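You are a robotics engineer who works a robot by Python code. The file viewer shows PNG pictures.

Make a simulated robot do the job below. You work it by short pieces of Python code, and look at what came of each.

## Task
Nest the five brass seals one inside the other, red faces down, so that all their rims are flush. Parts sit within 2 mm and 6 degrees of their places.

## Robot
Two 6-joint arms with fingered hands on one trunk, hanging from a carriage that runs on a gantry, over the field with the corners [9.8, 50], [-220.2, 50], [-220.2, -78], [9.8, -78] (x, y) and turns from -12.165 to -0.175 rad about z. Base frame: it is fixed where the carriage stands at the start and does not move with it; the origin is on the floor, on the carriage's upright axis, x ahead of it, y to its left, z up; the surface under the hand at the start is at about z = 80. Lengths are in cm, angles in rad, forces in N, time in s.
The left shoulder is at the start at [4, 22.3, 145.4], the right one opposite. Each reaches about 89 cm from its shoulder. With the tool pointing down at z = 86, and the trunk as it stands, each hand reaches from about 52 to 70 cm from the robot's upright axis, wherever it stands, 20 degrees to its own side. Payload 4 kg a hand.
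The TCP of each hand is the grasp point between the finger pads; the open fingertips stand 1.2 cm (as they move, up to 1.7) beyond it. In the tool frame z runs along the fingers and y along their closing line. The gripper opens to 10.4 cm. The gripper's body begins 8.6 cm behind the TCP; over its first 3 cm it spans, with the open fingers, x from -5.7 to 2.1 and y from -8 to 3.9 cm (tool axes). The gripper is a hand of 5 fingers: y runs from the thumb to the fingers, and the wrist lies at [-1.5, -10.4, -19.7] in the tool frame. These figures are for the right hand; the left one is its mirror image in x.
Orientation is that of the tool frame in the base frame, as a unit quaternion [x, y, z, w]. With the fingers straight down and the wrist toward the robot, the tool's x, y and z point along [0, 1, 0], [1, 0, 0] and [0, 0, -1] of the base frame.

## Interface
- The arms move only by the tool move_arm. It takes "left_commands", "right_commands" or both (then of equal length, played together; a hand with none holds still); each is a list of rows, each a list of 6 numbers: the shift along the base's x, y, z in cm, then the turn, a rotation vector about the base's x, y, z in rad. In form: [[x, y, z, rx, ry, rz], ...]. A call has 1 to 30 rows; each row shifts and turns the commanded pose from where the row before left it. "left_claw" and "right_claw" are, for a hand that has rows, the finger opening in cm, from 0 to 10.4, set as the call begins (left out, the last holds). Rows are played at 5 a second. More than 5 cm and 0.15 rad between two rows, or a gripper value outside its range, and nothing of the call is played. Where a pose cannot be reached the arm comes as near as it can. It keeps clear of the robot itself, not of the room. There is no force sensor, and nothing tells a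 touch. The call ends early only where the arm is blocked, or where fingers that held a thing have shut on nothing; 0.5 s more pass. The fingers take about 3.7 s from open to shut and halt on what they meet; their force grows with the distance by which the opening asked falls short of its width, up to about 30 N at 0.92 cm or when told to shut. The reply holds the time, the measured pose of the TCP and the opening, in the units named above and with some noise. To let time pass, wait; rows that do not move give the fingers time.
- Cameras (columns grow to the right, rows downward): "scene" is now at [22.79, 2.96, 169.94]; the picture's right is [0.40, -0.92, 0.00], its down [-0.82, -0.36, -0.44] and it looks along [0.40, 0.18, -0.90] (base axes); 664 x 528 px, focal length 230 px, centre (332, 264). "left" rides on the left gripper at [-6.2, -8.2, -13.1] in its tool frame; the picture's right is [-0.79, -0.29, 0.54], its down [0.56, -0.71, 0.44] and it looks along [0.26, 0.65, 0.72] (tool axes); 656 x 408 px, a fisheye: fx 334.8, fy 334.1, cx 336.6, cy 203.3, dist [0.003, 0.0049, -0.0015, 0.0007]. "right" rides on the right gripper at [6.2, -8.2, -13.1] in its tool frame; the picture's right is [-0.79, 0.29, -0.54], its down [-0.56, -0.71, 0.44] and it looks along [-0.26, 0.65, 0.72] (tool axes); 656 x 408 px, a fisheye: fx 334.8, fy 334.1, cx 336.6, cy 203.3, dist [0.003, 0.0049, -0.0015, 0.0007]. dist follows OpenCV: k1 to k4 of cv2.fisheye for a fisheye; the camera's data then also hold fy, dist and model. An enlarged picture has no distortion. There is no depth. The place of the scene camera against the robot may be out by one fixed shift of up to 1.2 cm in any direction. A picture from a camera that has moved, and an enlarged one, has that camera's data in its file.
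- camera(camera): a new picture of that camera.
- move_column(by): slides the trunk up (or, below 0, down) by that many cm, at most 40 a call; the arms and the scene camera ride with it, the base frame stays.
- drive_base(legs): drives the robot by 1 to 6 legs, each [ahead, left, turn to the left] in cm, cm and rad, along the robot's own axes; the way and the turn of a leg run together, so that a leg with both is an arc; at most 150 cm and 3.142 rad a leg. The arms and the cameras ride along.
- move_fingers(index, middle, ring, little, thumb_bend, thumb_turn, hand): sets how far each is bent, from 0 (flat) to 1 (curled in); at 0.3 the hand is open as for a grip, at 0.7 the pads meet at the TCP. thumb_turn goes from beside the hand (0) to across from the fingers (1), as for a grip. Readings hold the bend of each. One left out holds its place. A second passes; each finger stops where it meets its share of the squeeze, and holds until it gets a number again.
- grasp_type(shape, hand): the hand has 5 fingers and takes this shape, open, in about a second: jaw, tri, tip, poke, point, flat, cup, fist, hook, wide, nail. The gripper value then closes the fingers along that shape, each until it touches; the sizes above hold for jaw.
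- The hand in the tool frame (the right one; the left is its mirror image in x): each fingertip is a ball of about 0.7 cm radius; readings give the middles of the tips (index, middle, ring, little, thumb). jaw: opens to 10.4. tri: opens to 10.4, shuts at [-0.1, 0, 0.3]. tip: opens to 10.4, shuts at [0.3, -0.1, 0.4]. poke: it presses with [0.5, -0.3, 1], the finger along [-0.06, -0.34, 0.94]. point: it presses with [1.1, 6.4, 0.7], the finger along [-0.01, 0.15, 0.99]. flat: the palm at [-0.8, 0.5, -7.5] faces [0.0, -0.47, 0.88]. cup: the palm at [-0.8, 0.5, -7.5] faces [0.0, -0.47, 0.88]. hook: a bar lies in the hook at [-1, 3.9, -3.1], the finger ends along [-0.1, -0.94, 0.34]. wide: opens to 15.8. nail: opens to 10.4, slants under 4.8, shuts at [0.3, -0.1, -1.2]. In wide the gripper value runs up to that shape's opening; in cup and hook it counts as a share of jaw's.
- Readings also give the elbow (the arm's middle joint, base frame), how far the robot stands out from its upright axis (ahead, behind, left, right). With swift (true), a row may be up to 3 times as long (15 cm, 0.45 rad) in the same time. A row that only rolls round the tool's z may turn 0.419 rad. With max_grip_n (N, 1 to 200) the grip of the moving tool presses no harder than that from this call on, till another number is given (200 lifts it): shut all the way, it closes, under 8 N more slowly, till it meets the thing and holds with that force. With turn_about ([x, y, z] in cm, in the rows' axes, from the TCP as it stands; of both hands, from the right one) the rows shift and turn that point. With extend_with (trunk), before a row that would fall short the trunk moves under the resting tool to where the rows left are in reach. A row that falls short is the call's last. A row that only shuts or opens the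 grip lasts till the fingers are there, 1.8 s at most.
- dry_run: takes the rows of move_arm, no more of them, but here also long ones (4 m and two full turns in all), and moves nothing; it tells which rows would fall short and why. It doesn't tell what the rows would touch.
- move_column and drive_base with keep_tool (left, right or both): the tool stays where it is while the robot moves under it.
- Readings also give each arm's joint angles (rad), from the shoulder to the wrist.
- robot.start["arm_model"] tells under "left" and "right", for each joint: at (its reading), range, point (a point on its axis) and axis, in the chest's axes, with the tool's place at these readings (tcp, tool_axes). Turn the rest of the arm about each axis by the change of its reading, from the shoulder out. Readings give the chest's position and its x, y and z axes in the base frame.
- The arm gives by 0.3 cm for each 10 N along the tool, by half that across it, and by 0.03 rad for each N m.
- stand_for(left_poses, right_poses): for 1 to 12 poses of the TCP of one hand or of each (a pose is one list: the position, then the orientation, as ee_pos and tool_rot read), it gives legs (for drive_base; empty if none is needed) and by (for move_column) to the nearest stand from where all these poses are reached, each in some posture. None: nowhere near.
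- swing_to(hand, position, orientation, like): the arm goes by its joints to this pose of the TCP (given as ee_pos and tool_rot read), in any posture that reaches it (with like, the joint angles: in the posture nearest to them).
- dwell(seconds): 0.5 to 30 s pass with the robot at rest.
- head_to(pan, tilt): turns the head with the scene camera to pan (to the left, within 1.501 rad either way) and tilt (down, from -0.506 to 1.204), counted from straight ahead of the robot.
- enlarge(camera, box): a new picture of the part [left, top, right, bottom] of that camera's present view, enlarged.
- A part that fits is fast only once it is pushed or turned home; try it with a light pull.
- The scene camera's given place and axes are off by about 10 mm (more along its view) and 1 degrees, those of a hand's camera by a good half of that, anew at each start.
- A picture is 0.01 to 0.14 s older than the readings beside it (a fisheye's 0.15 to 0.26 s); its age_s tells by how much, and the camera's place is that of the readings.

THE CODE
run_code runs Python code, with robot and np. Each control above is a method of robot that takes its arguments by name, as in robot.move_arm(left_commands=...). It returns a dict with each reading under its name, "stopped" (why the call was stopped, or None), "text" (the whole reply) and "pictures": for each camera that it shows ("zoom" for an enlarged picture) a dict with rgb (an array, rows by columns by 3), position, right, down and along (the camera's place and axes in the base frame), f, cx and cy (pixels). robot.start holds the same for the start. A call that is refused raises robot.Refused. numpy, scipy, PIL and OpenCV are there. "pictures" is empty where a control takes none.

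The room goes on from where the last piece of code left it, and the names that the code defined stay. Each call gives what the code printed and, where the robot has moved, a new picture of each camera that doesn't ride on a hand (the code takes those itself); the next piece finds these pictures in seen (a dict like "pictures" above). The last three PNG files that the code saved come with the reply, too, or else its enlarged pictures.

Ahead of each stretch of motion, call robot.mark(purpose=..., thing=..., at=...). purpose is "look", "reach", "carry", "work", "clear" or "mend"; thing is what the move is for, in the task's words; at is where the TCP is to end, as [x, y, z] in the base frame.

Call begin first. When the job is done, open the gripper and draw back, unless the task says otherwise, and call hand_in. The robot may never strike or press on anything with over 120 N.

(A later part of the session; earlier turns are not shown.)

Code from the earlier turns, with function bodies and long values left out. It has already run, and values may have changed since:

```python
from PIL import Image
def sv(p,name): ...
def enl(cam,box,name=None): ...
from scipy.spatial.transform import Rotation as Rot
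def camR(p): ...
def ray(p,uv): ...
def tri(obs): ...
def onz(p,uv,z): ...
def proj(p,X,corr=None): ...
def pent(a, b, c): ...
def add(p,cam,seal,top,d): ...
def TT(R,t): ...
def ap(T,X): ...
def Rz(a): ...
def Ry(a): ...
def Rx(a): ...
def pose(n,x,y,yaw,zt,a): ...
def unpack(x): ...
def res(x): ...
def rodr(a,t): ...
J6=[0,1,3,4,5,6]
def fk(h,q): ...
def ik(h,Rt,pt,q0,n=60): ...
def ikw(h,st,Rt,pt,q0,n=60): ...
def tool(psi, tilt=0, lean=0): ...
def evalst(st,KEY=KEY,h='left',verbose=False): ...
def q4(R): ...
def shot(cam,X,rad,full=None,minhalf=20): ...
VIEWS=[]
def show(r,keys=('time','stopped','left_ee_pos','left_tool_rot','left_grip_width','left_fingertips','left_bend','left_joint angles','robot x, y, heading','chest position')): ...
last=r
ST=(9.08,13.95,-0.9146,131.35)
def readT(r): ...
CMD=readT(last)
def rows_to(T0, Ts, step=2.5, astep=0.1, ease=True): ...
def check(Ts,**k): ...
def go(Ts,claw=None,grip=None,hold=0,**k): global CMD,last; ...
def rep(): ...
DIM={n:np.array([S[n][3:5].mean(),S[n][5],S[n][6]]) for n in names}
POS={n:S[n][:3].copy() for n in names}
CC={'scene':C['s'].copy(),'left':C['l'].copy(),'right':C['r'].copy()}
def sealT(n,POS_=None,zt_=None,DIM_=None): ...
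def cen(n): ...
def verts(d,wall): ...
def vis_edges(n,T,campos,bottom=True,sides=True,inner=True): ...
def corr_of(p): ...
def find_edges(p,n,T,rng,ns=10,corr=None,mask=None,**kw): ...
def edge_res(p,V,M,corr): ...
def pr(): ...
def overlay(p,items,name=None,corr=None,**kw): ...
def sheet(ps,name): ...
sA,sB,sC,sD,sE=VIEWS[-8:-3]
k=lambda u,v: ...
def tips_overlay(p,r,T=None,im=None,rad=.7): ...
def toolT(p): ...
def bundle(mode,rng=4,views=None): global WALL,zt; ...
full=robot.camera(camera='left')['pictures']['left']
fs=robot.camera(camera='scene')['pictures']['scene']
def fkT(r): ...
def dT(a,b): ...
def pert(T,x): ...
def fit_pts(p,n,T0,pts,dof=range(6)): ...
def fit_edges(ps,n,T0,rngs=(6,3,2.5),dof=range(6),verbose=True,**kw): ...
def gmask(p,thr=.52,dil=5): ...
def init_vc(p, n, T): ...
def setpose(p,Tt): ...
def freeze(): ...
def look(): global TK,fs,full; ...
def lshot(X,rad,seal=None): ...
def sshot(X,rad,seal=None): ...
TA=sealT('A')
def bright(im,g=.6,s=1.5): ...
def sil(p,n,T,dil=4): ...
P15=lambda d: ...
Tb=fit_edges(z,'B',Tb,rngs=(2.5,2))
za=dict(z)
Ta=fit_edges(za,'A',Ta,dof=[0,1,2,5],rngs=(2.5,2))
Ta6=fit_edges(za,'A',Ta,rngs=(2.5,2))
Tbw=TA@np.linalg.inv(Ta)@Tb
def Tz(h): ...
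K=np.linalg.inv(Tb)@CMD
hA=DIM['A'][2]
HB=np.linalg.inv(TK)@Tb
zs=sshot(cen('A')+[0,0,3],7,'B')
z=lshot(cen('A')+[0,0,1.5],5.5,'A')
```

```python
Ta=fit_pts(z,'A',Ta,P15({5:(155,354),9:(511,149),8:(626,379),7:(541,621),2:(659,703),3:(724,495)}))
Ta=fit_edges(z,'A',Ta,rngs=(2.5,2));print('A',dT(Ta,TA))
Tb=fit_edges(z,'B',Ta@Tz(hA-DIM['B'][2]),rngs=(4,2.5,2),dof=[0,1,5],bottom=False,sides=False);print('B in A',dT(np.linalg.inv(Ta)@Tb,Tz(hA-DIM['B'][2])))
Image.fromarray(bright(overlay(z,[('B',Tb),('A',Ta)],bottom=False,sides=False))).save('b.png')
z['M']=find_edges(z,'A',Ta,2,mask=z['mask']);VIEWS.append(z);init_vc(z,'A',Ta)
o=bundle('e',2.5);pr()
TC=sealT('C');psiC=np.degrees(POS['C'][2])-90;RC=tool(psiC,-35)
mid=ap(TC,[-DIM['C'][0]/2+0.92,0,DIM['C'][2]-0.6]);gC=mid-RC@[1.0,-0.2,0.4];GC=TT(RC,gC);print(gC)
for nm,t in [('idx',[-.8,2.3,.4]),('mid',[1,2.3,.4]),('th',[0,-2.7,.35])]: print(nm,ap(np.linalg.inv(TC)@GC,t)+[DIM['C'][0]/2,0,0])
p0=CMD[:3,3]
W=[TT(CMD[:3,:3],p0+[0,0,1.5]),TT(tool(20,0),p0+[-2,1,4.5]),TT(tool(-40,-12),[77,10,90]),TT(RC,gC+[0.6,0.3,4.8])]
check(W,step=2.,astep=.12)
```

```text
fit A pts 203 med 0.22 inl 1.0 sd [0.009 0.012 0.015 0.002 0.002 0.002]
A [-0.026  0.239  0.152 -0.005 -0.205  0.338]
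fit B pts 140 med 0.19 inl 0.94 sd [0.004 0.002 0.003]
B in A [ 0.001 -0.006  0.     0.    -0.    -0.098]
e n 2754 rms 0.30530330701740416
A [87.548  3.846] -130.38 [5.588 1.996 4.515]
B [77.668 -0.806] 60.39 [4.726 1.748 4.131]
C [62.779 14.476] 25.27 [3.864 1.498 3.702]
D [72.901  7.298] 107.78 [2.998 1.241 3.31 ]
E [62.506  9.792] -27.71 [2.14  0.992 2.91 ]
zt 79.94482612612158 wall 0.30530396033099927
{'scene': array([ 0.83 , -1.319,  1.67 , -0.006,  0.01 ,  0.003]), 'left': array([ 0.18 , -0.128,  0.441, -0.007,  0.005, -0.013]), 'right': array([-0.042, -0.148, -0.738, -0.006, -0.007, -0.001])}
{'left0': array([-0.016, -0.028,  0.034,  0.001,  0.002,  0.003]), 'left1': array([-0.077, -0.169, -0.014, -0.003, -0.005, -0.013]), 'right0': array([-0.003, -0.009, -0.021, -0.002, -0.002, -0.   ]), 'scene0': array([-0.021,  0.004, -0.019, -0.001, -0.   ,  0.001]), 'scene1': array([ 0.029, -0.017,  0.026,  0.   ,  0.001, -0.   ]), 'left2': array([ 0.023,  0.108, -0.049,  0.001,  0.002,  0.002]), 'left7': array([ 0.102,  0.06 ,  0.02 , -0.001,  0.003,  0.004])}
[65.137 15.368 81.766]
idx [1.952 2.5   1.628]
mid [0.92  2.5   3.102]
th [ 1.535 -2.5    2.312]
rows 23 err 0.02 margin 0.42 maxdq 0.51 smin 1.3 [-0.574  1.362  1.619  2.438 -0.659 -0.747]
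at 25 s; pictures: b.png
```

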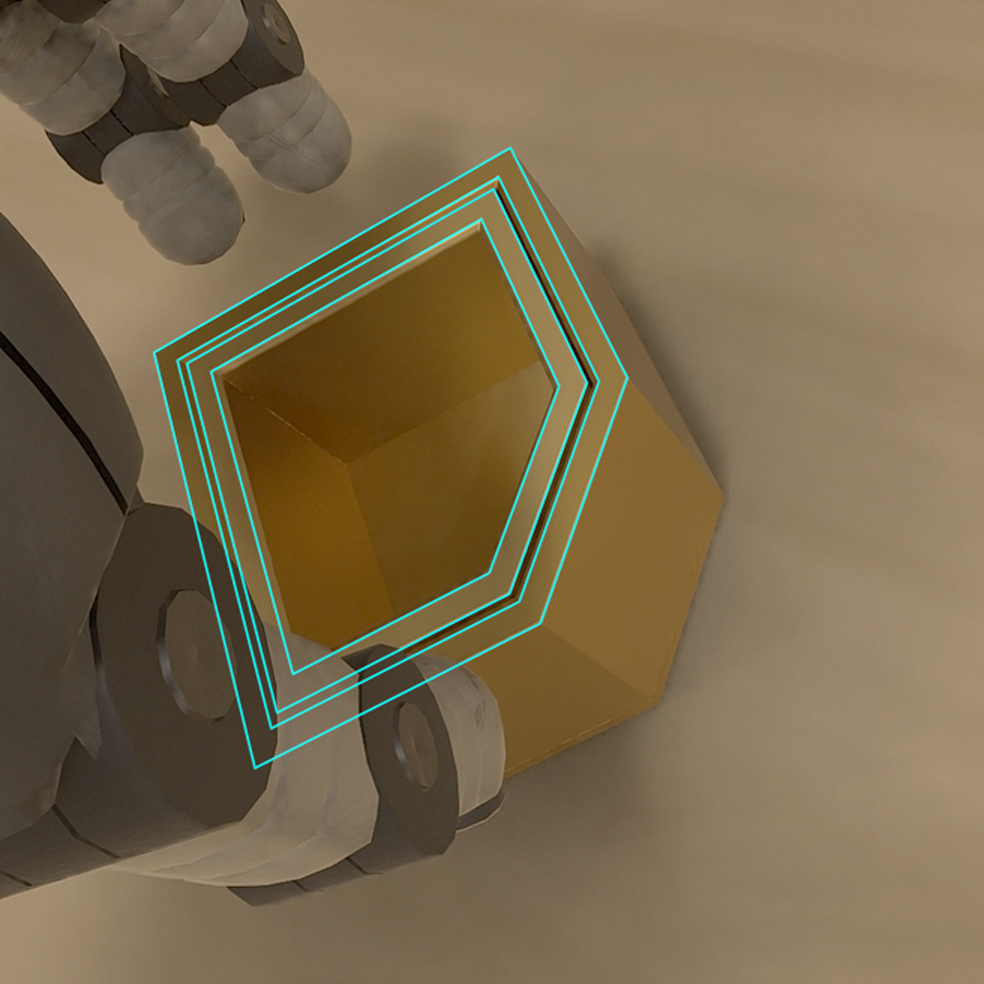

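```python
def trace(Ts,**k):
    rows,P=rows_to(CMD,Ts,**k);q=np.array(last['left_joint angles'])[J6]
    for T in P[1:]:
        q,e,s,Pj,m=ikw('left',ST,T[:3,:3],T[:3,3],q);print(T[:3,3].round(1),q.round(2),round(s,1),Pj[2].round(0))
for mid,hz in [(TT(tool(-40,-22),[79,9,89]),4.2),(TT(tool(-50,-22),[79,9,89]),4.2),(TT(tool(-58,-28),[76,10,88]),4.2)]:
    W=[TT(CMD[:3,:3],p0+[0,0,1.5]),TT(tool(20,-3),p0+[-1.5,.7,3.8]),mid,TT(RC,gC+[1.2,0.55,hz])]
    check(W,step=2.,astep=.12)
trace(W,step=2.,astep=.12)
print(robot.dry_run(left_commands=rows_to(CMD,W,step=2.,astep=.12)[0])['text'])
```

```text
rows 25 err 0.01 margin 0.50 maxdq 0.20 smin 3.5 [-0.529  1.31   1.588  2.363 -0.705 -0.715]
rows 26 err 0.01 margin 0.50 maxdq 0.20 smin 3.7 [-0.529  1.31   1.588  2.363 -0.705 -0.715]
rows 26 err 0.01 margin 0.50 maxdq 0.21 smin 3.7 [-0.528  1.31   1.588  2.362 -0.705 -0.715]
[87.2  4.4 86.8] [ 0.58  0.33  0.94 -0.4  -1.47  1.66] 7.7 [ 50.  15. 106.]
[86.9  4.5 87.7] [ 0.55  0.34  1.03 -0.37 -1.48  1.58] 8.4 [ 50.  16. 105.]
[86.6  4.6 88.2] [ 0.5   0.36  1.11 -0.33 -1.47  1.47] 9.0 [ 50.  17. 105.]
[86.3  4.8 88.6] [ 0.46  0.38  1.19 -0.28 -1.46  1.37] 9.4 [ 50.  19. 104.]
[86.   4.9 89.1] [ 0.42  0.4   1.27 -0.23 -1.44  1.27] 9.7 [ 49.  20. 104.]
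[85.7  5.1 89.6] [ 0.39  0.43  1.33 -0.17 -1.43  1.17] 9.8 [ 49.  22. 104.]
[84.9  5.5 89.5] [ 0.32  0.48  1.42 -0.06 -1.39  1.12] 9.8 [ 49.  24. 103.]
[84.2  5.8 89.4] [ 0.25  0.53  1.5   0.06 -1.35  1.07] 9.6 [ 49.  27. 103.]
[83.4  6.2 89.2] [ 0.18  0.59  1.56  0.18 -1.29  1.02] 9.3 [ 49.  30. 104.]
[82.7  6.6 89.1] [ 0.12  0.66  1.61  0.3  -1.23  0.97] 8.9 [ 50.  32. 105.]
[82.  7. 89.] [ 0.05  0.72  1.64  0.43 -1.15  0.92] 8.4 [ 50.  35. 106.]
[81.2  7.3 88.9] [-0.01  0.79  1.67  0.56 -1.06  0.85] 8.0 [ 50.  37. 107.]
[80.5  7.7 88.7] [-0.06  0.86  1.68  0.7  -0.97  0.77] 7.5 [ 51.  39. 109.]
[79.7  8.1 88.6] [-0.1   0.92  1.68  0.86 -0.89  0.65] 6.8 [ 51.  40. 110.]
[79.   8.5 88.5] [-0.13  0.97  1.66  1.02 -0.82  0.5 ] 6.2 [ 52.  41. 112.]
[78.3  8.9 88.4] [-0.15  1.02  1.64  1.21 -0.79  0.33] 5.7 [ 53.  42. 113.]
[77.5  9.2 88.3] [-0.15  1.05  1.6   1.4  -0.78  0.12] 5.6 [ 53.  42. 114.]
[76.8  9.6 88.1] [-0.13  1.06  1.55  1.57 -0.82 -0.08] 5.7 [ 53.  42. 114.]
[76. 10. 88.] [-0.1   1.06  1.49  1.71 -0.9  -0.27] 5.7 [ 54.  42. 114.]
[74.5 10.9 87.7] [-0.16  1.1   1.51  1.8  -0.86 -0.32] 5.5 [ 54.  43. 115.]
[73.  11.8 87.4] [-0.24  1.14  1.54  1.89 -0.82 -0.37] 5.2 [ 54.  44. 117.]
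[71.5 12.8 87.1] [-0.31  1.18  1.56  1.99 -0.78 -0.43] 4.9 [ 54.  45. 118.]
[70.  13.7 86.7] [-0.38  1.22  1.57  2.1  -0.75 -0.5 ] 4.5 [ 54.  45. 119.]
[68.5 14.6 86.4] [-0.44  1.26  1.58  2.21 -0.73 -0.59] 4.1 [ 54.  46. 121.]
[67.2 15.4 86.1] [-0.5   1.29  1.59  2.3  -0.71 -0.66] 3.8 [ 54.  46. 122.]
[66.3 15.9 86. ] [-0.53  1.31  1.59  2.36 -0.71 -0.71] 3.7 [ 54.  46. 122.]
every row is in reach
left fingertips at the last pose, as now bent (base frame): [[67.1, 12.3, 86.3], [68.5, 13.0, 85.2], [70.9, 19.0, 89.1], [72.3, 20.0, 88.7], [64.6, 19.5, 85.8]]
at 25 s; pictures: scene
```

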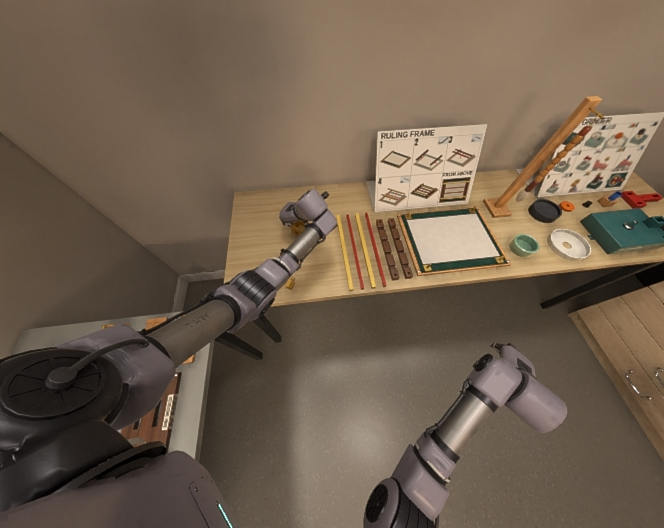

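```python
robot.mark(purpose='reach',thing='third brass seal, lying on its side',at=gC.tolist())
r=go(W,step=2.,astep=.12)
look();z=lshot(cen('C'),5,'C');zE=lshot(cen('E'),3.5,'E');zs=sshot(cen('C')+[2,0,3],9,'C');zsA=sshot(cen('A'),5,'A')
Image.fromarray(bright(overlay(z,[('C',sealT('C'))]))).save('a.png');overlay(zs,[('C',sealT('C')),('E',sealT('E')),('D',sealT('D'))],'b.png');overlay(zsA,[('A',sealT('A'))],'c.png');
```

```text
rows 26 err 0.01 margin 0.50 maxdq 0.21 smin 3.7 [-0.528  1.31   1.588  2.362 -0.705 -0.715]
t 31.0 pos [66.44 16.07 86.07] dpos [0.103 0.152 0.104] drot [-0.172 -0.099 -0.141] w 6.08 tips [[-0.93, 3.68, 0.39], [1.0, 3.68, 0.42], [0.0, -3.93, 0.23]] chest [9.09, 14.05, 131.36] q [-0.534, 1.314, 0.0, 1.583, 2.381, -0.707, -0.733]
fk-cmd [-0.028  0.164  0.    -0.178 -0.022 -0.099] cam-fk [ 0.058  0.081  0.129 -0.031 -0.031  0.057]
at 31 s; pictures: scene, a.png, b.png, c.png
```

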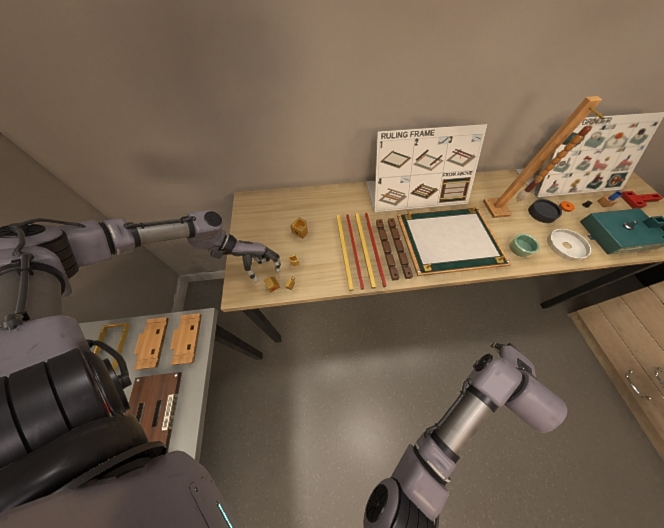

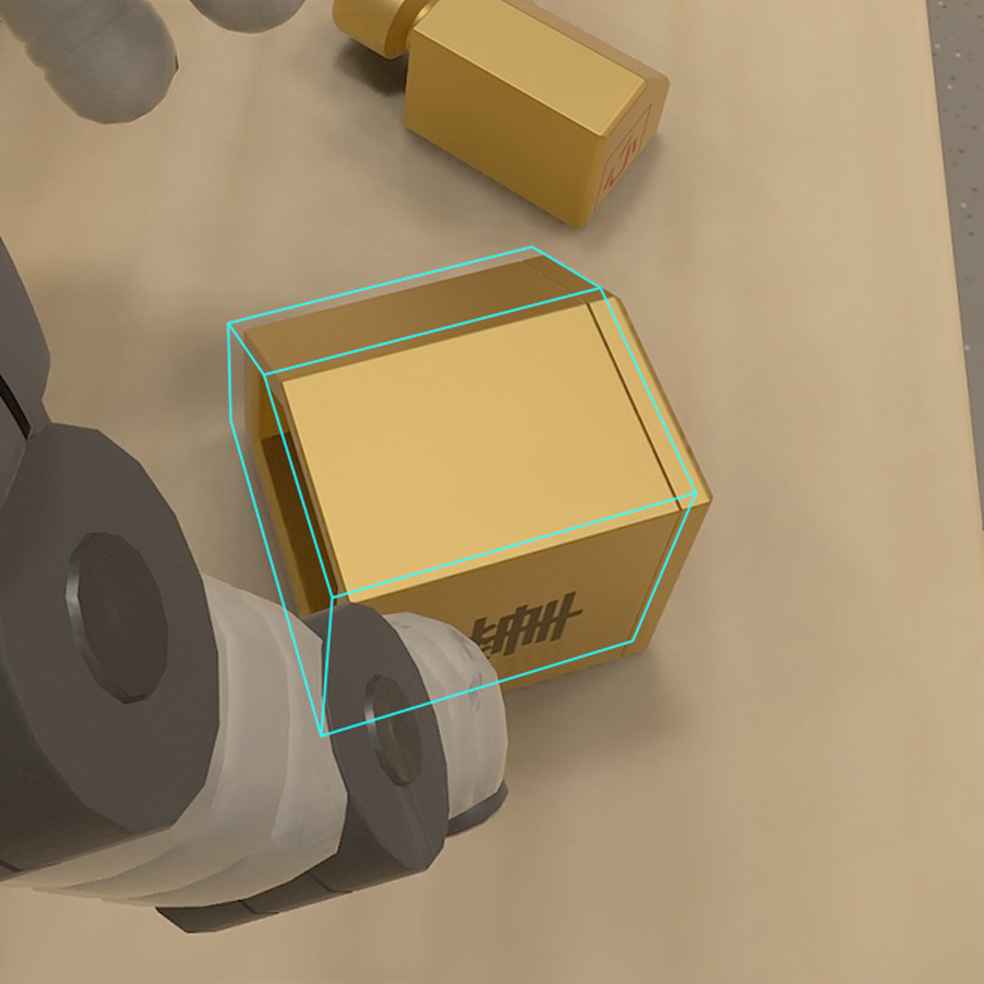

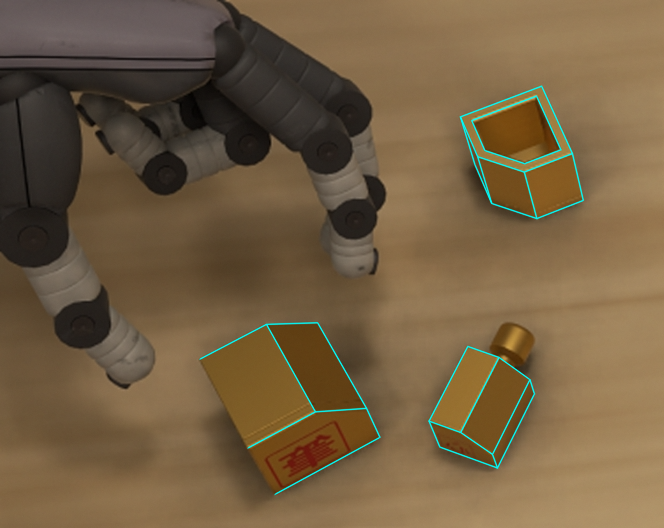

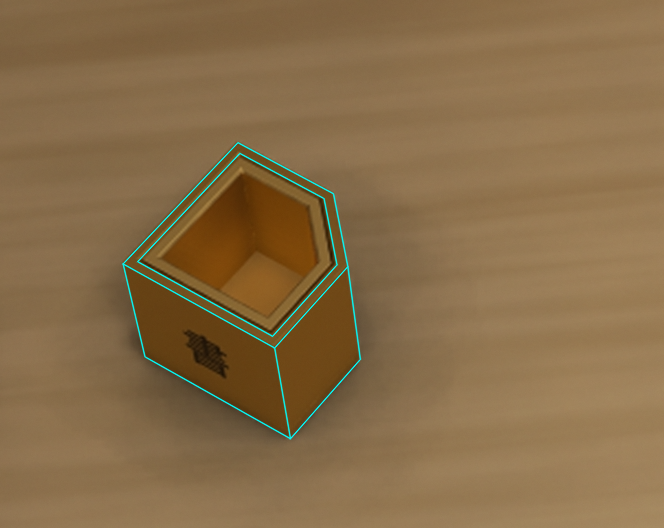

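```python
Tc=fit_pts(z,'C',sealT('C'),P15({8:(245,330),7:(282,381),6:(350,602),2:(618,295),1:(714,498)}),dof=[0,1])
Tc=fit_edges(z,'C',Tc,rngs=(4,2.5,2),dof=[0,1,2,5]);print('C',dT(Tc,sealT('C')))
z['M']=find_edges(z,'C',Tc,2,mask=z['mask']);init_vc(z,'C',Tc);VIEWS+=[z,zE,zsA]
o=bundle('e',4);o=bundle('e',2.5);freeze();pr()
def seenT(p,n):
    # where the resting seal n appears in the arm's own (FK) frame at this view
    Cn=TT(camR(p),p['position']);f=lambda c:TT(Rot.from_rotvec(c[3:]).as_matrix(),c[:3])
    return Cn@f(CC['left'])@np.linalg.inv(Cn@f(corr_of(p)))@sealT(n)
Tc=seenT(z,'C');print('C',dT(Tc,sealT('C')))
TC=CMD@np.linalg.inv(TK)@Tc;print('C cmd',dT(TC,sealT('C')))
Image.fromarray(bright(overlay(zE,[('E',sealT('E'))]))).save('a.png')
Image.fromarray(tips_overlay(zs,last,T=sealT('C')@np.linalg.inv(Tc)@TK)).save('b.png')
```

```text
fit C pts 134 med 0.21 inl 0.96 sd [0.004 0.013 0.027 0.002]
C [-0.183 -0.01  -0.124  0.     0.    -0.002]
e n 3048 rms 0.31204366998045574
e n 3041 rms 0.31006697983236414
A [87.533  3.845] -130.4 [5.591 1.996 4.523]
B [77.645 -0.812] 60.37 [4.729 1.749 4.137]
C [62.754 14.482] 25.31 [3.869 1.503 3.697]
D [72.876  7.299] 107.77 [3.    1.242 3.313]
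E [62.477  9.795] -27.76 [2.146 0.996 2.908]
zt 79.93733410900788 wall 0.30525713686401745
{'scene': array([ 0.722, -1.407,  1.606, -0.007,  0.011,  0.003]), 'left': array([ 0.175, -0.123,  0.41 , -0.006,  0.005, -0.014]), 'right': array([-0.04 , -0.115, -0.774, -0.006, -0.007, -0.   ])}
{'left0': array([-0.013, -0.003,  0.019,  0.001,  0.002,  0.003]), 'left1': array([-0.064, -0.19 ,  0.009, -0.003, -0.005, -0.013]), 'right0': array([-0.002, -0.007, -0.022, -0.002, -0.002, -0.   ]), 'scene0': array([-0.01 ,  0.031, -0.023, -0.001, -0.001,  0.001]), 'scene1': array([ 0.017, -0.045,  0.03 , -0.   ,  0.002, -0.   ]), 'left2': array([ 0.035,  0.088, -0.022,  0.001,  0.002,  0.002]), 'left7': array([ 0.099,  0.067,  0.033, -0.001,  0.003,  0.004]), 'left8': array([-0.105, -0.033, -0.053,  0.002, -0.002, -0.001])}
C [-0.152  0.017 -0.078  0.123  0.091 -0.123]
C cmd [-0.123 -0.14  -0.081  0.301  0.114 -0.024]
at 31 s; pictures: a.png, b.png
```

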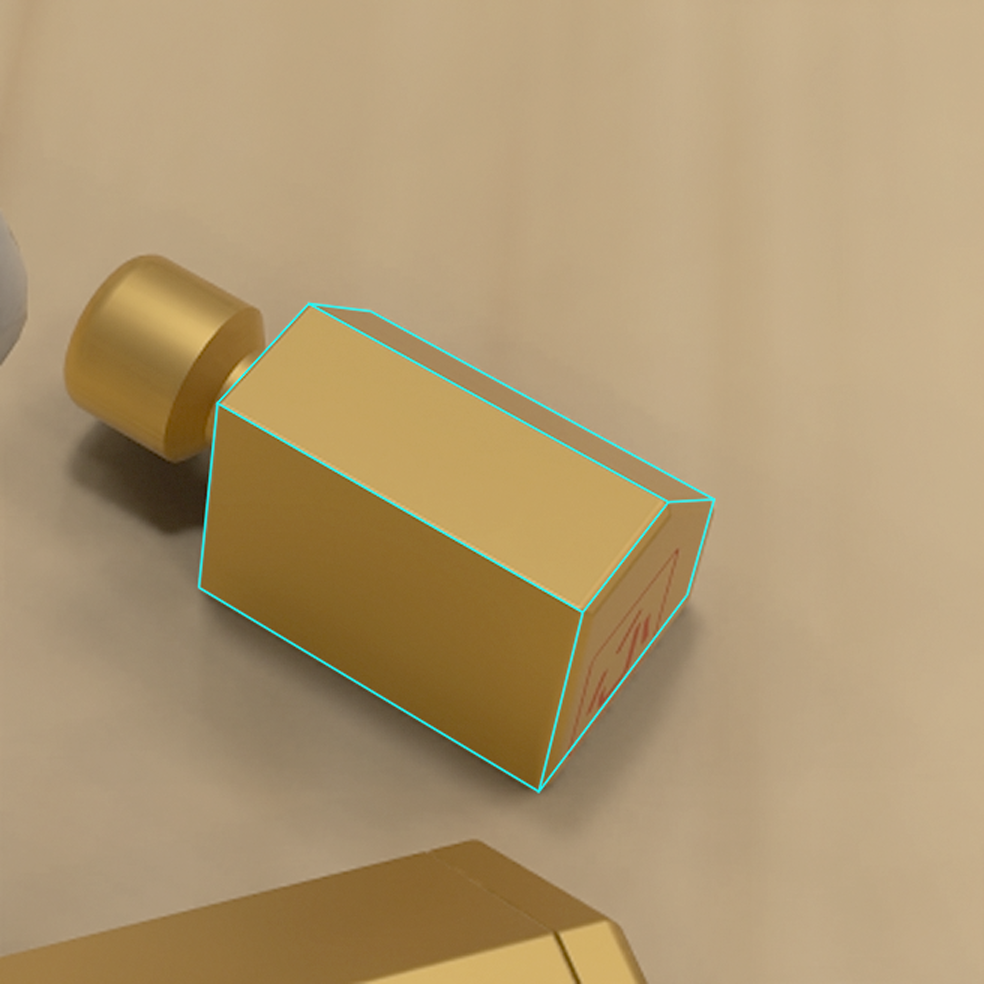

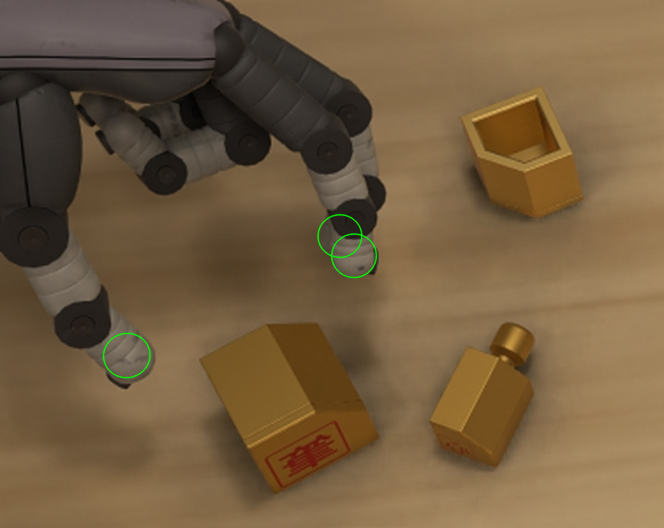

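```python
TC=TT(sealT('C')[:3,:3],TC[:3,3])
mid=ap(TC,[-DIM['C'][0]/2+0.95,0,DIM['C'][2]-0.55]);gC=mid-RC@[1.0,-0.15,0.4];GC=TT(RC,gC);print(gC)
r=go([GC],step=.9)
look();z=lshot(cen('C'),5,'C');zs=sshot(cen('C')+[2,0,1],7,'C')
Tc=fit_edges(z,'C',Tc,rngs=(14,9,5,2.5,2),dof=[0,1,2]);print(dT(Tc,sealT('C')))
def tips_in(T,n):
    for nm,i in [('idx',0),('mid',1),('th',4)]: print(nm,ap(np.linalg.inv(T)@TK,last['left_fingertips'][i])+[DIM[n][0]/2,0,0])
tips_in(Tc,'C')
Image.fromarray(bright(overlay(z,[('C',Tc)]))).save('a.png');Image.fromarray(tips_overlay(zs,last,T=sealT('C')@np.linalg.inv(Tc)@TK,im=overlay(zs,[('C',sealT('C'))]))).save('b.png')
```

```text
[65.006 15.3   81.707]
rows 6 err 0.01 margin 0.54 maxdq 0.06 smin 3.9 [-0.424  1.1    1.553  2.087 -0.781 -0.624]
t 32.5 pos [65.11 15.48 81.81] dpos [0.104 0.18  0.103] drot [-0.229 -0.    -0.255] w 6.06 tips [[-0.93, 3.68, 0.39], [1.0, 3.68, 0.42], [0.0, -3.93, 0.23]] chest [9.1, 14.06, 131.36] q [-0.424, 1.105, 0.0, 1.545, 2.103, -0.787, -0.642]
fk-cmd [ 0.108  0.153  0.085 -0.222 -0.082 -0.246] cam-fk [-0.012  0.12  -0.007 -0.048 -0.021  0.027]
fit C pts 158 med 0.41 inl 0.86 sd [0.004 0.01  0.02 ]
[-0.083 -0.158 -0.136  0.123  0.091 -0.123]
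idx [2.232 3.694 1.696]
mid [1.1   3.706 3.26 ]
th [ 1.778 -3.911  2.571]
at 33 s; pictures: scene, a.png, b.png
```

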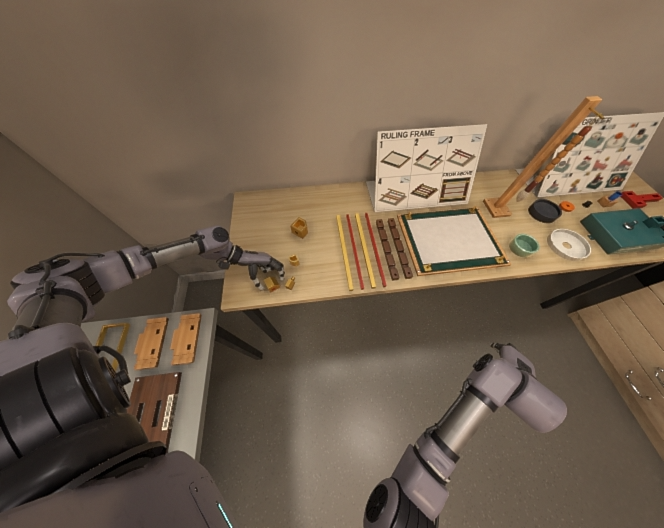

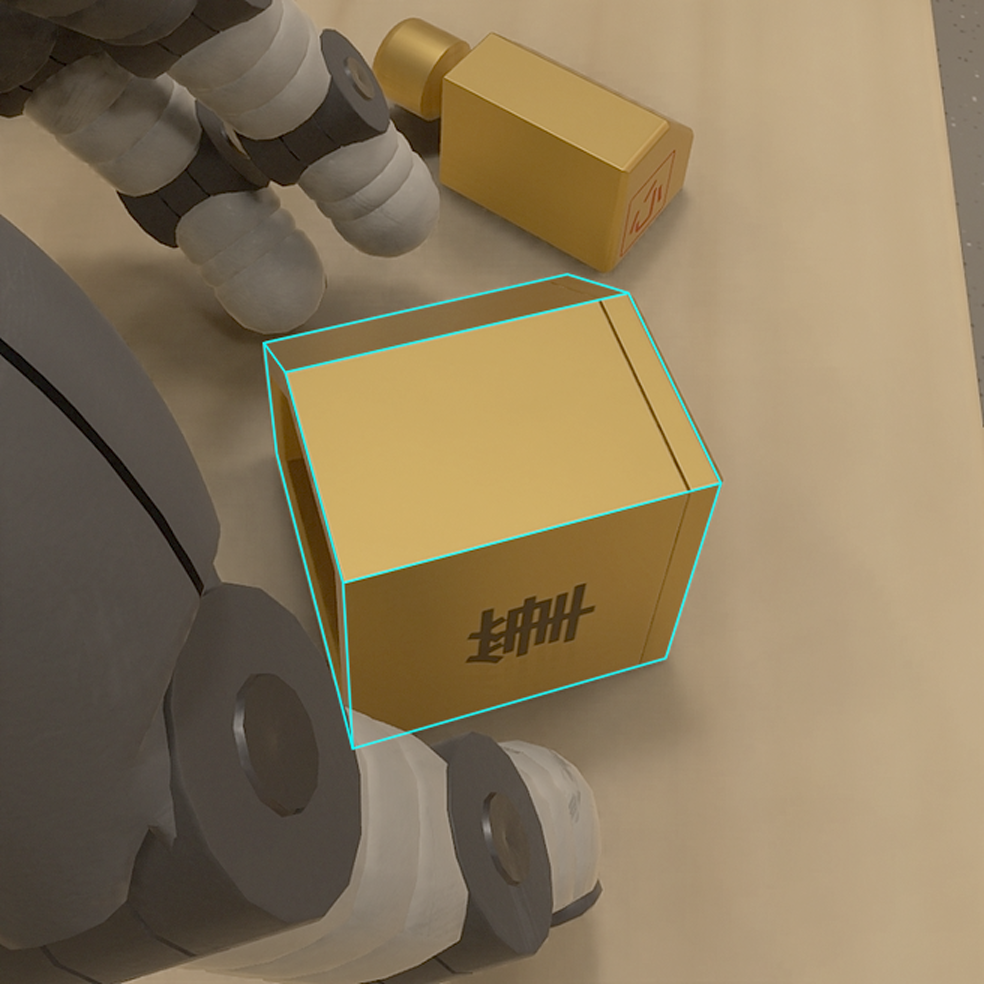

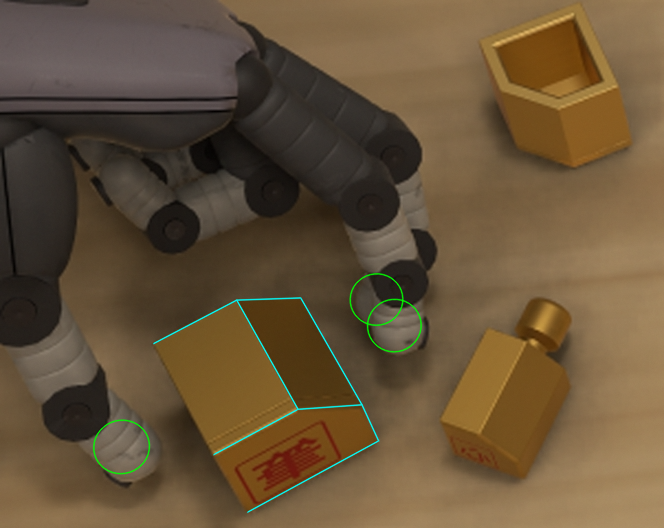

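```python
Tg=CMD.copy();Tg[:3,3]+=Tc[:3,:3]@[-.2,0,-.1]
r=go([Tg],claw=0,grip=22,hold=9)
look();z=lshot(cen('C'),5,'C');zs=sshot(cen('C')+[2,0,1],7,'C')
Tc=fit_edges(z,'C',Tc,rngs=(12,8,5),dof=[0,1,2,5]);Tc=fit_edges(z,'C',Tc,rngs=(4,2.5,2));print(dT(Tc,sealT('C')))
tips_in(Tc,'C');HC=np.linalg.inv(TK)@Tc
Image.fromarray(bright(overlay(z,[('C',Tc)]))).save('a.png');Image.fromarray(tips_overlay(zs,last,T=sealT('C')@np.linalg.inv(Tc)@TK,im=overlay(zs,[('C',sealT('C'))]))).save('b.png')
```

```text
rows 1 err 0.01 margin 0.73 maxdq 0.03 smin 5.7 [-0.421  1.092  1.551  2.077 -0.784 -0.623]
t 35.0 pos [65.28 15.36 81.66] dpos [0.365 0.102 0.153] drot [-0.527 -0.326 -0.27 ] w 3.47 tips [[-0.8, 2.29, 0.44], [0.97, 2.09, 0.38], [0.03, -3.09, 0.22]] chest [9.14, 14.02, 131.36] q [-0.422, 1.1, 0.0, 1.545, 2.1, -0.784, -0.644]
fk-cmd [ 0.193  0.073  0.199 -0.426 -0.259 -0.145] cam-fk [ 0.075  0.053  0.111 -0.088 -0.063 -0.032]
fit C pts 136 med 0.44 inl 0.89 sd [0.005 0.011 0.017 0.002]
fit C pts 136 med 0.25 inl 0.99 sd [0.005 0.014 0.022 0.002 0.002 0.002]
[-0.087  0.002  0.004  0.239 -0.212 -0.109]
idx [1.879 2.562 1.658]
mid [0.905 2.375 3.139]
th [ 1.522 -2.813  2.47 ]
at 35 s; pictures: scene, a.png, b.png
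```

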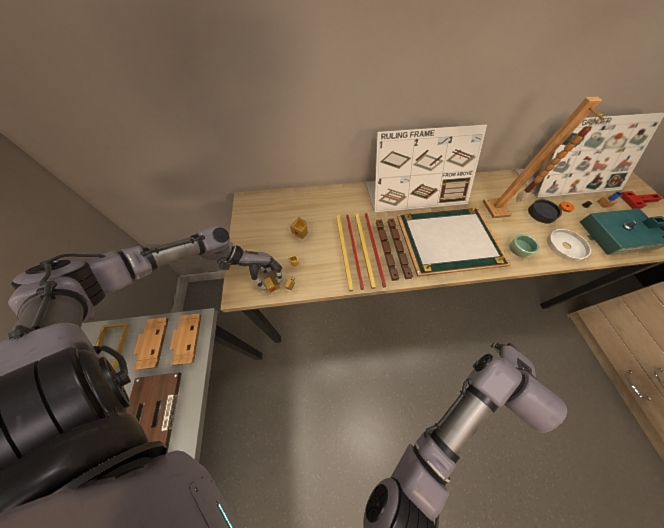

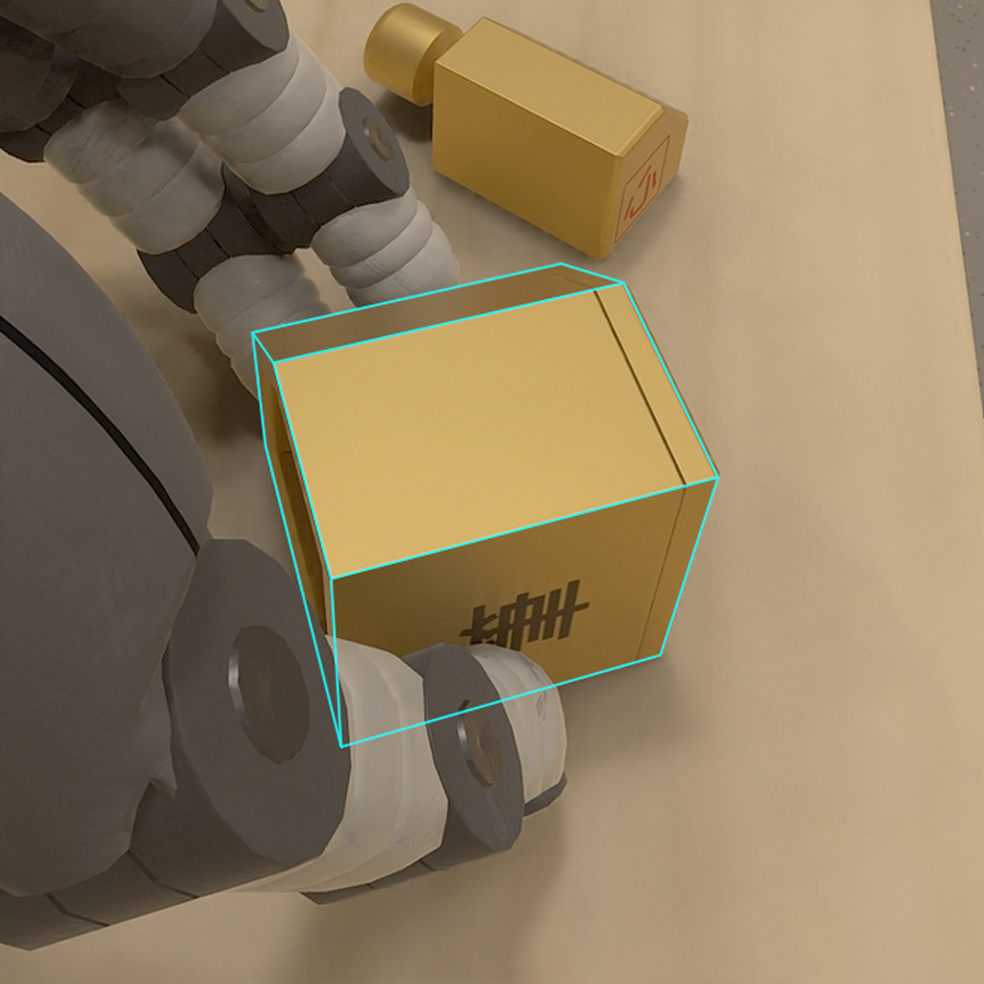

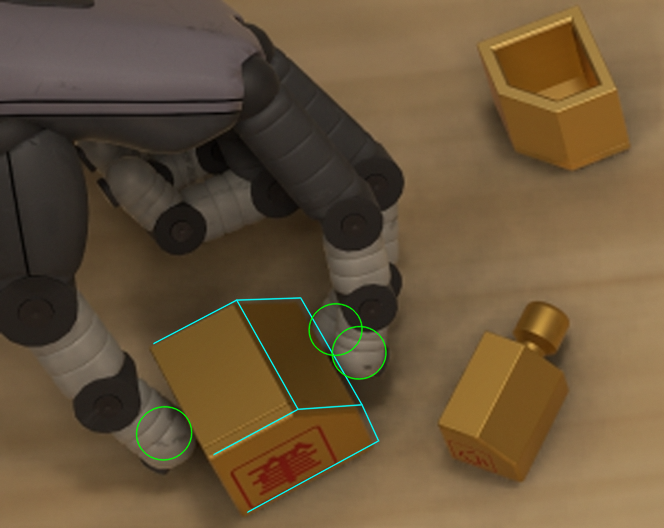

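```python
TA=sealT('A');hA=DIM['A'][2];tgt=TA@Tz(hA+1.2)@np.linalg.inv(HC)
robot.mark(purpose='carry',thing='third brass seal',at=(tgt[:3,3]-[0,0,2.1]).tolist())
Tg=CMD.copy();Tg[:3,3]+=[0.3,0,2.5]
r=go([Tg],step=.6)
def held(n,H,rad=5,rngs=(12,8,5)):
    z=lshot(ap(TK@H,[0,0,DIM[n][2]/2]),rad,n);T=fit_edges(z,n,TK@H,rngs=rngs,dof=[0,1,2],inner=False,verbose=False);T=fit_edges(z,n,T,rngs=(5,3,2));print('slip',dT(T,TK@H));tips_in(T,n);return z,T
look();z,Tc=held('C',HC)
Image.fromarray(bright(overlay(z,[('C',Tc)]))).save('a.png')
```

```text
rows 5 err 0.01 margin 0.66 maxdq 0.03 smin 4.6 [-0.486  1.208  1.603  2.205 -0.719 -0.639]
t 36.5 pos [65.22 15.51 84.11] dpos [0.005 0.252 0.103] drot [-0.116 -0.346 -0.15 ] w 2.78 tips [[-0.81, 2.12, 0.48], [0.97, 2.01, 0.41], [0.03, -2.73, 0.28]] chest [9.07, 14.06, 131.36] q [-0.494, 1.216, 0.0, 1.6, 2.225, -0.717, -0.658]
fk-cmd [ 0.001  0.199  0.031 -0.095 -0.111 -0.12 ] cam-fk [-0.048  0.146 -0.036 -0.015 -0.023 -0.11 ]
fit C pts 134 med 0.23 inl 0.96 sd [0.005 0.012 0.021 0.002 0.002 0.002]
slip [ 0.032 -0.017  0.015  0.359 -0.103 -0.014]
idx [1.84  2.363 1.606]
mid [0.862 2.27  3.096]
th [ 1.439 -2.48   2.411]
at 36 s; pictures: scene, a.png
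```

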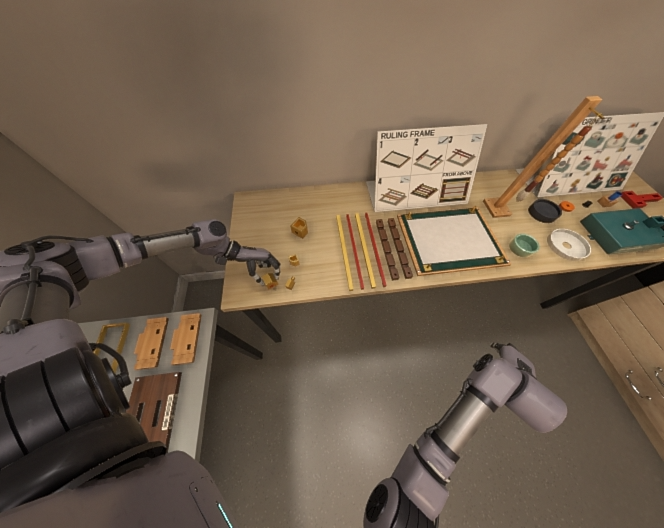

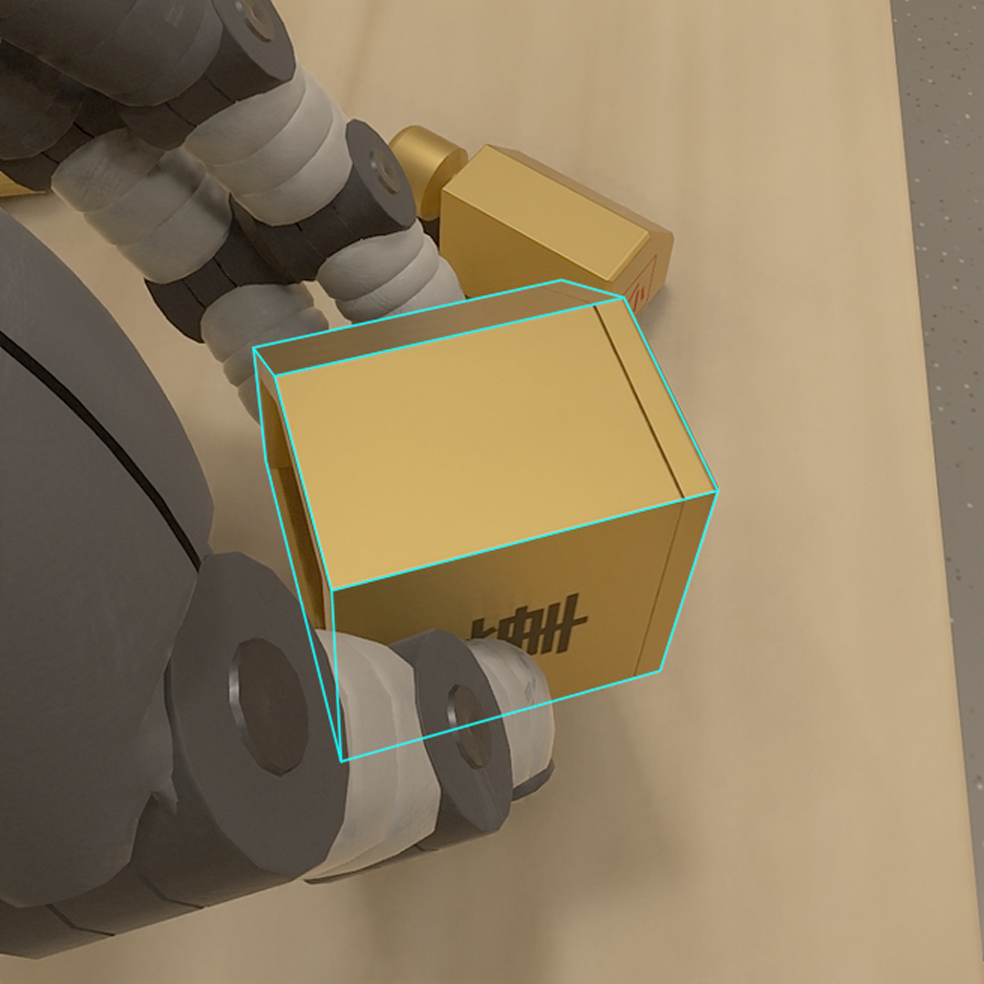

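```python
HC=np.linalg.inv(TK)@Tc;tgt=TA@Tz(hA+1.2)@np.linalg.inv(HC);p1=tgt[:3,3];print(p1)
W=[TT(tool(-63,-31),[68,14,87]),TT(tool(-59,-20),[76,10,89]),TT(tool(-52,12),[83,6,89.5]),TT(tool(-45,40),p1+[-1,.4,1]),tgt]
if check(W,step=1.5,astep=.09):
    r=go(W,step=1.5,astep=.09)
    look();z=lshot(cen('A')+[0,0,3],7,'C');zs=sshot(cen('A')+[0,0,3],6,'C')
    Image.fromarray(bright(z['rgb'])).save('a.png');Image.fromarray(bright(overlay(z,[('C',TK@HC),('A',TA)]))).save('b.png');Image.fromarray(bright(overlay(zs,[('C',TK@HC),('A',TA)]))).save('c.png')
```

```text
[87.854  3.843 88.207]
rows 27 err 0.02 margin 0.64 maxdq 0.17 smin 3.4 [ 0.36   0.273  1.099 -0.78  -0.932  0.147]
rows 27 err 0.02 margin 0.64 maxdq 0.17 smin 3.4 [ 0.36   0.273  1.099 -0.78  -0.932  0.147]
t 42.3 pos [87.92  3.92 88.25] dpos [0.066 0.077 0.043] drot [-0.133  0.286 -0.312] w 2.78 tips [[-0.69, 1.99, 0.41], [0.97, 2.01, 0.41], [0.03, -2.73, 0.28]] chest [9.06, 14.05, 131.36] q [0.356, 0.278, 0.0, 1.11, -0.764, -0.932, 0.134]
fk-cmd [ 0.054  0.114  0.097 -0.073  0.225 -0.331] cam-fk [-0.055  0.024  0.153 -0.026  0.033 -0.002]
at 42 s; pictures: scene, a.png, b.png, c.png
```

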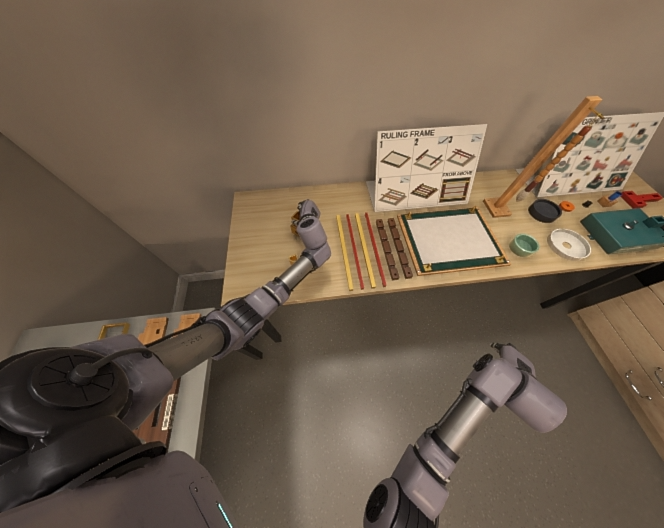

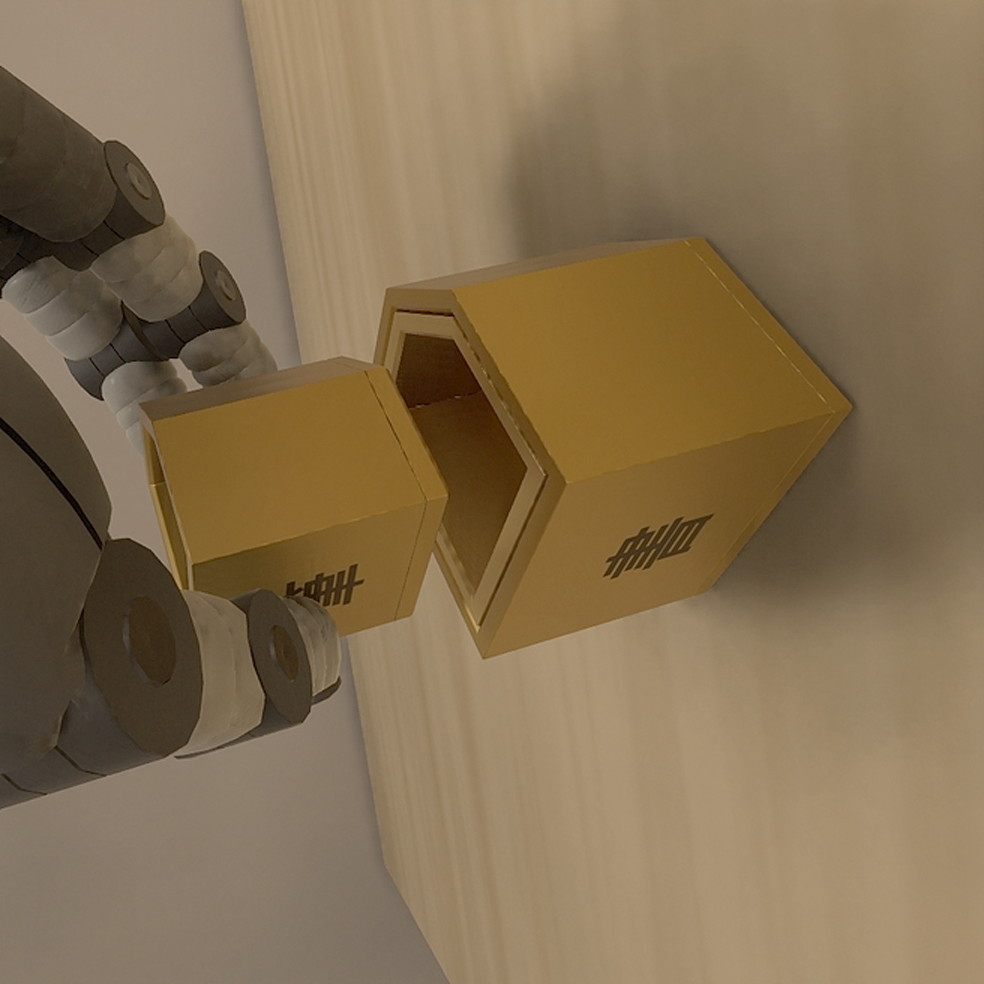

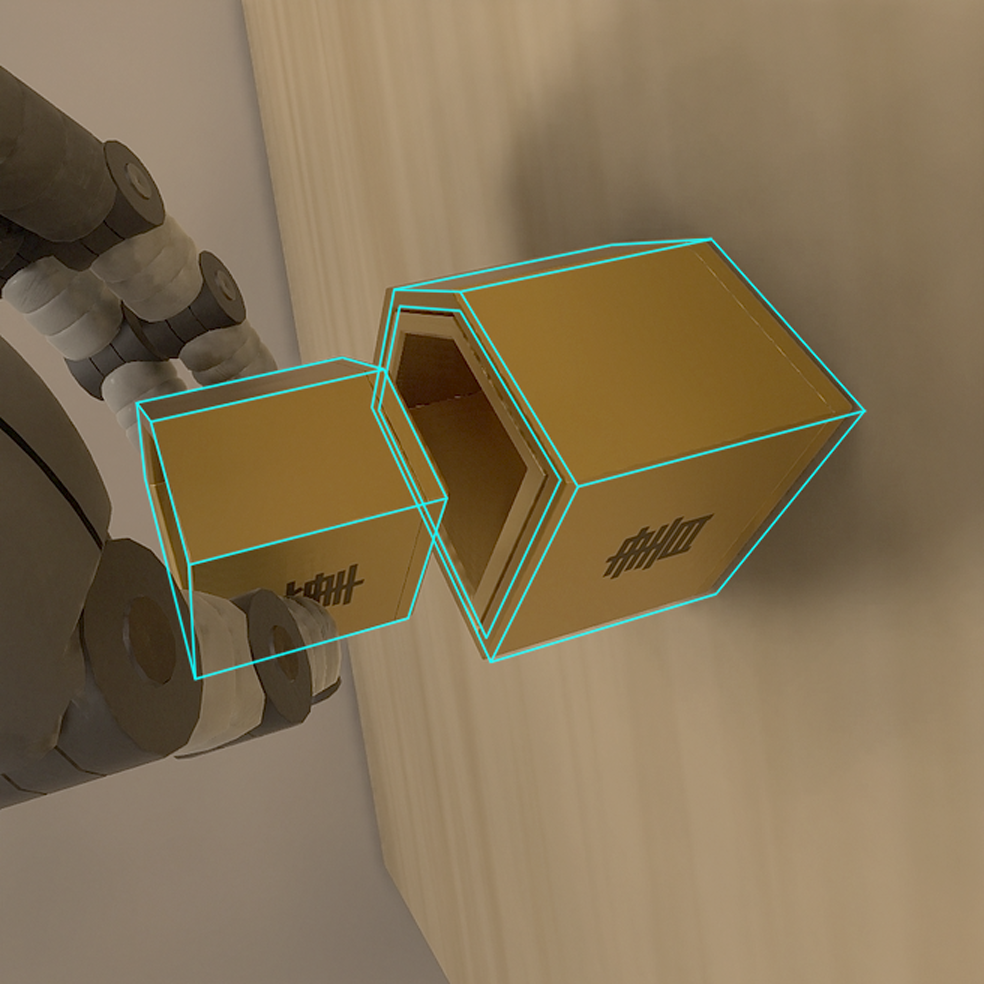

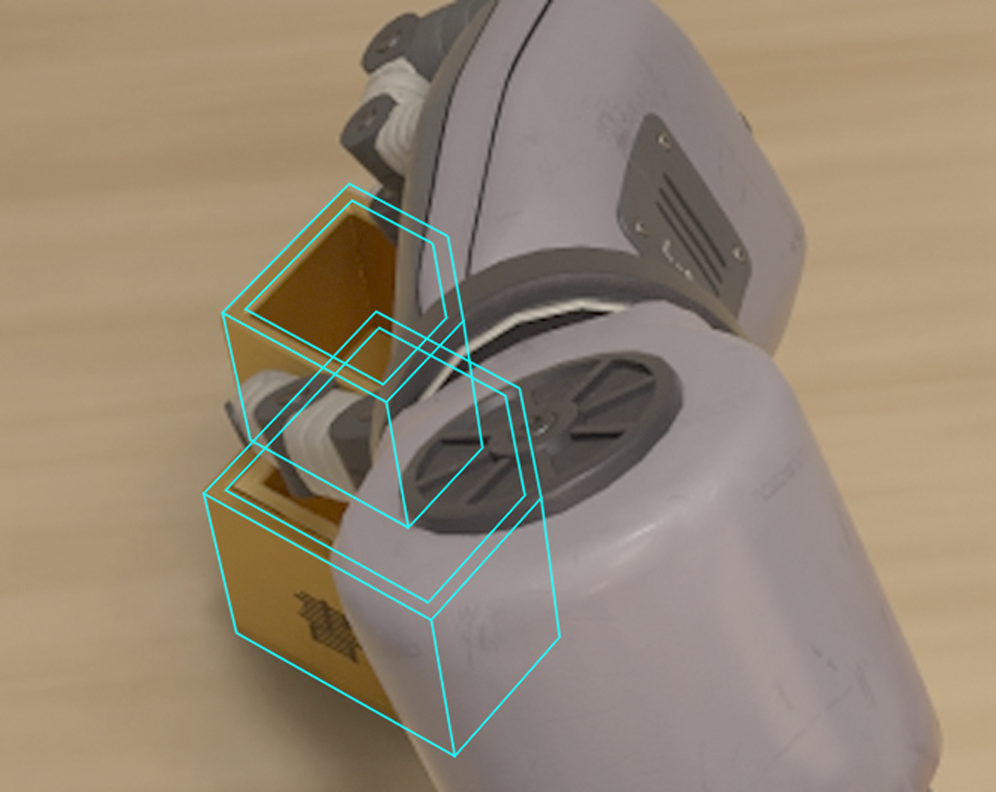

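```python
zc,Tc=held('C',HC,rad=4,rngs=(8,5))
za=lshot(cen('A'),5.5,'A');za['mask']|=sil(za,'C',Tc)
Ta=fit_pts(z,'A',TA,P15({8:(387,289),7:(455,289),6:(566,483),5:(485,659),2:(704,237),1:(854,406)}),dof=[0,1,2])
Ta=fit_edges(za,'A',Ta,rngs=(4,2.5,2),inner=False);print('A',dT(Ta,TA))
print('C in A',dT(np.linalg.inv(Ta)@Tc,Tz(hA)))
Image.fromarray(bright(overlay(za,[('A',Ta),('B',Ta@Tz(hA-DIM['B'][2]))],sides=False))).save('a.png');Image.fromarray(bright(overlay(zc,[('C',Tc)]))).save('b.png');Image.fromarray(bright(overlay(zs,[('C',TA@np.linalg.inv(Ta)@Tc),('A',TA)]))).save('c.png')
```

```text
fit C pts 133 med 0.21 inl 0.95 sd [0.019 0.007 0.003 0.002 0.001 0.002]
slip [-0.08  -0.069 -0.004 -0.894  0.281  0.164]
idx [1.754 2.261 1.737]
mid [0.811 2.309 3.103]
th [ 1.365 -2.447  2.44 ]
fit A pts 165 med 0.11 inl 0.99 sd [0.012 0.006 0.007 0.001 0.001 0.001]
A [ 0.061 -0.06   0.127 -0.064 -0.219  0.132]
C in A [-0.027 -0.12   1.167  0.035 -1.158 -0.299]
at 42 s; pictures: a.png, b.png, c.png
```

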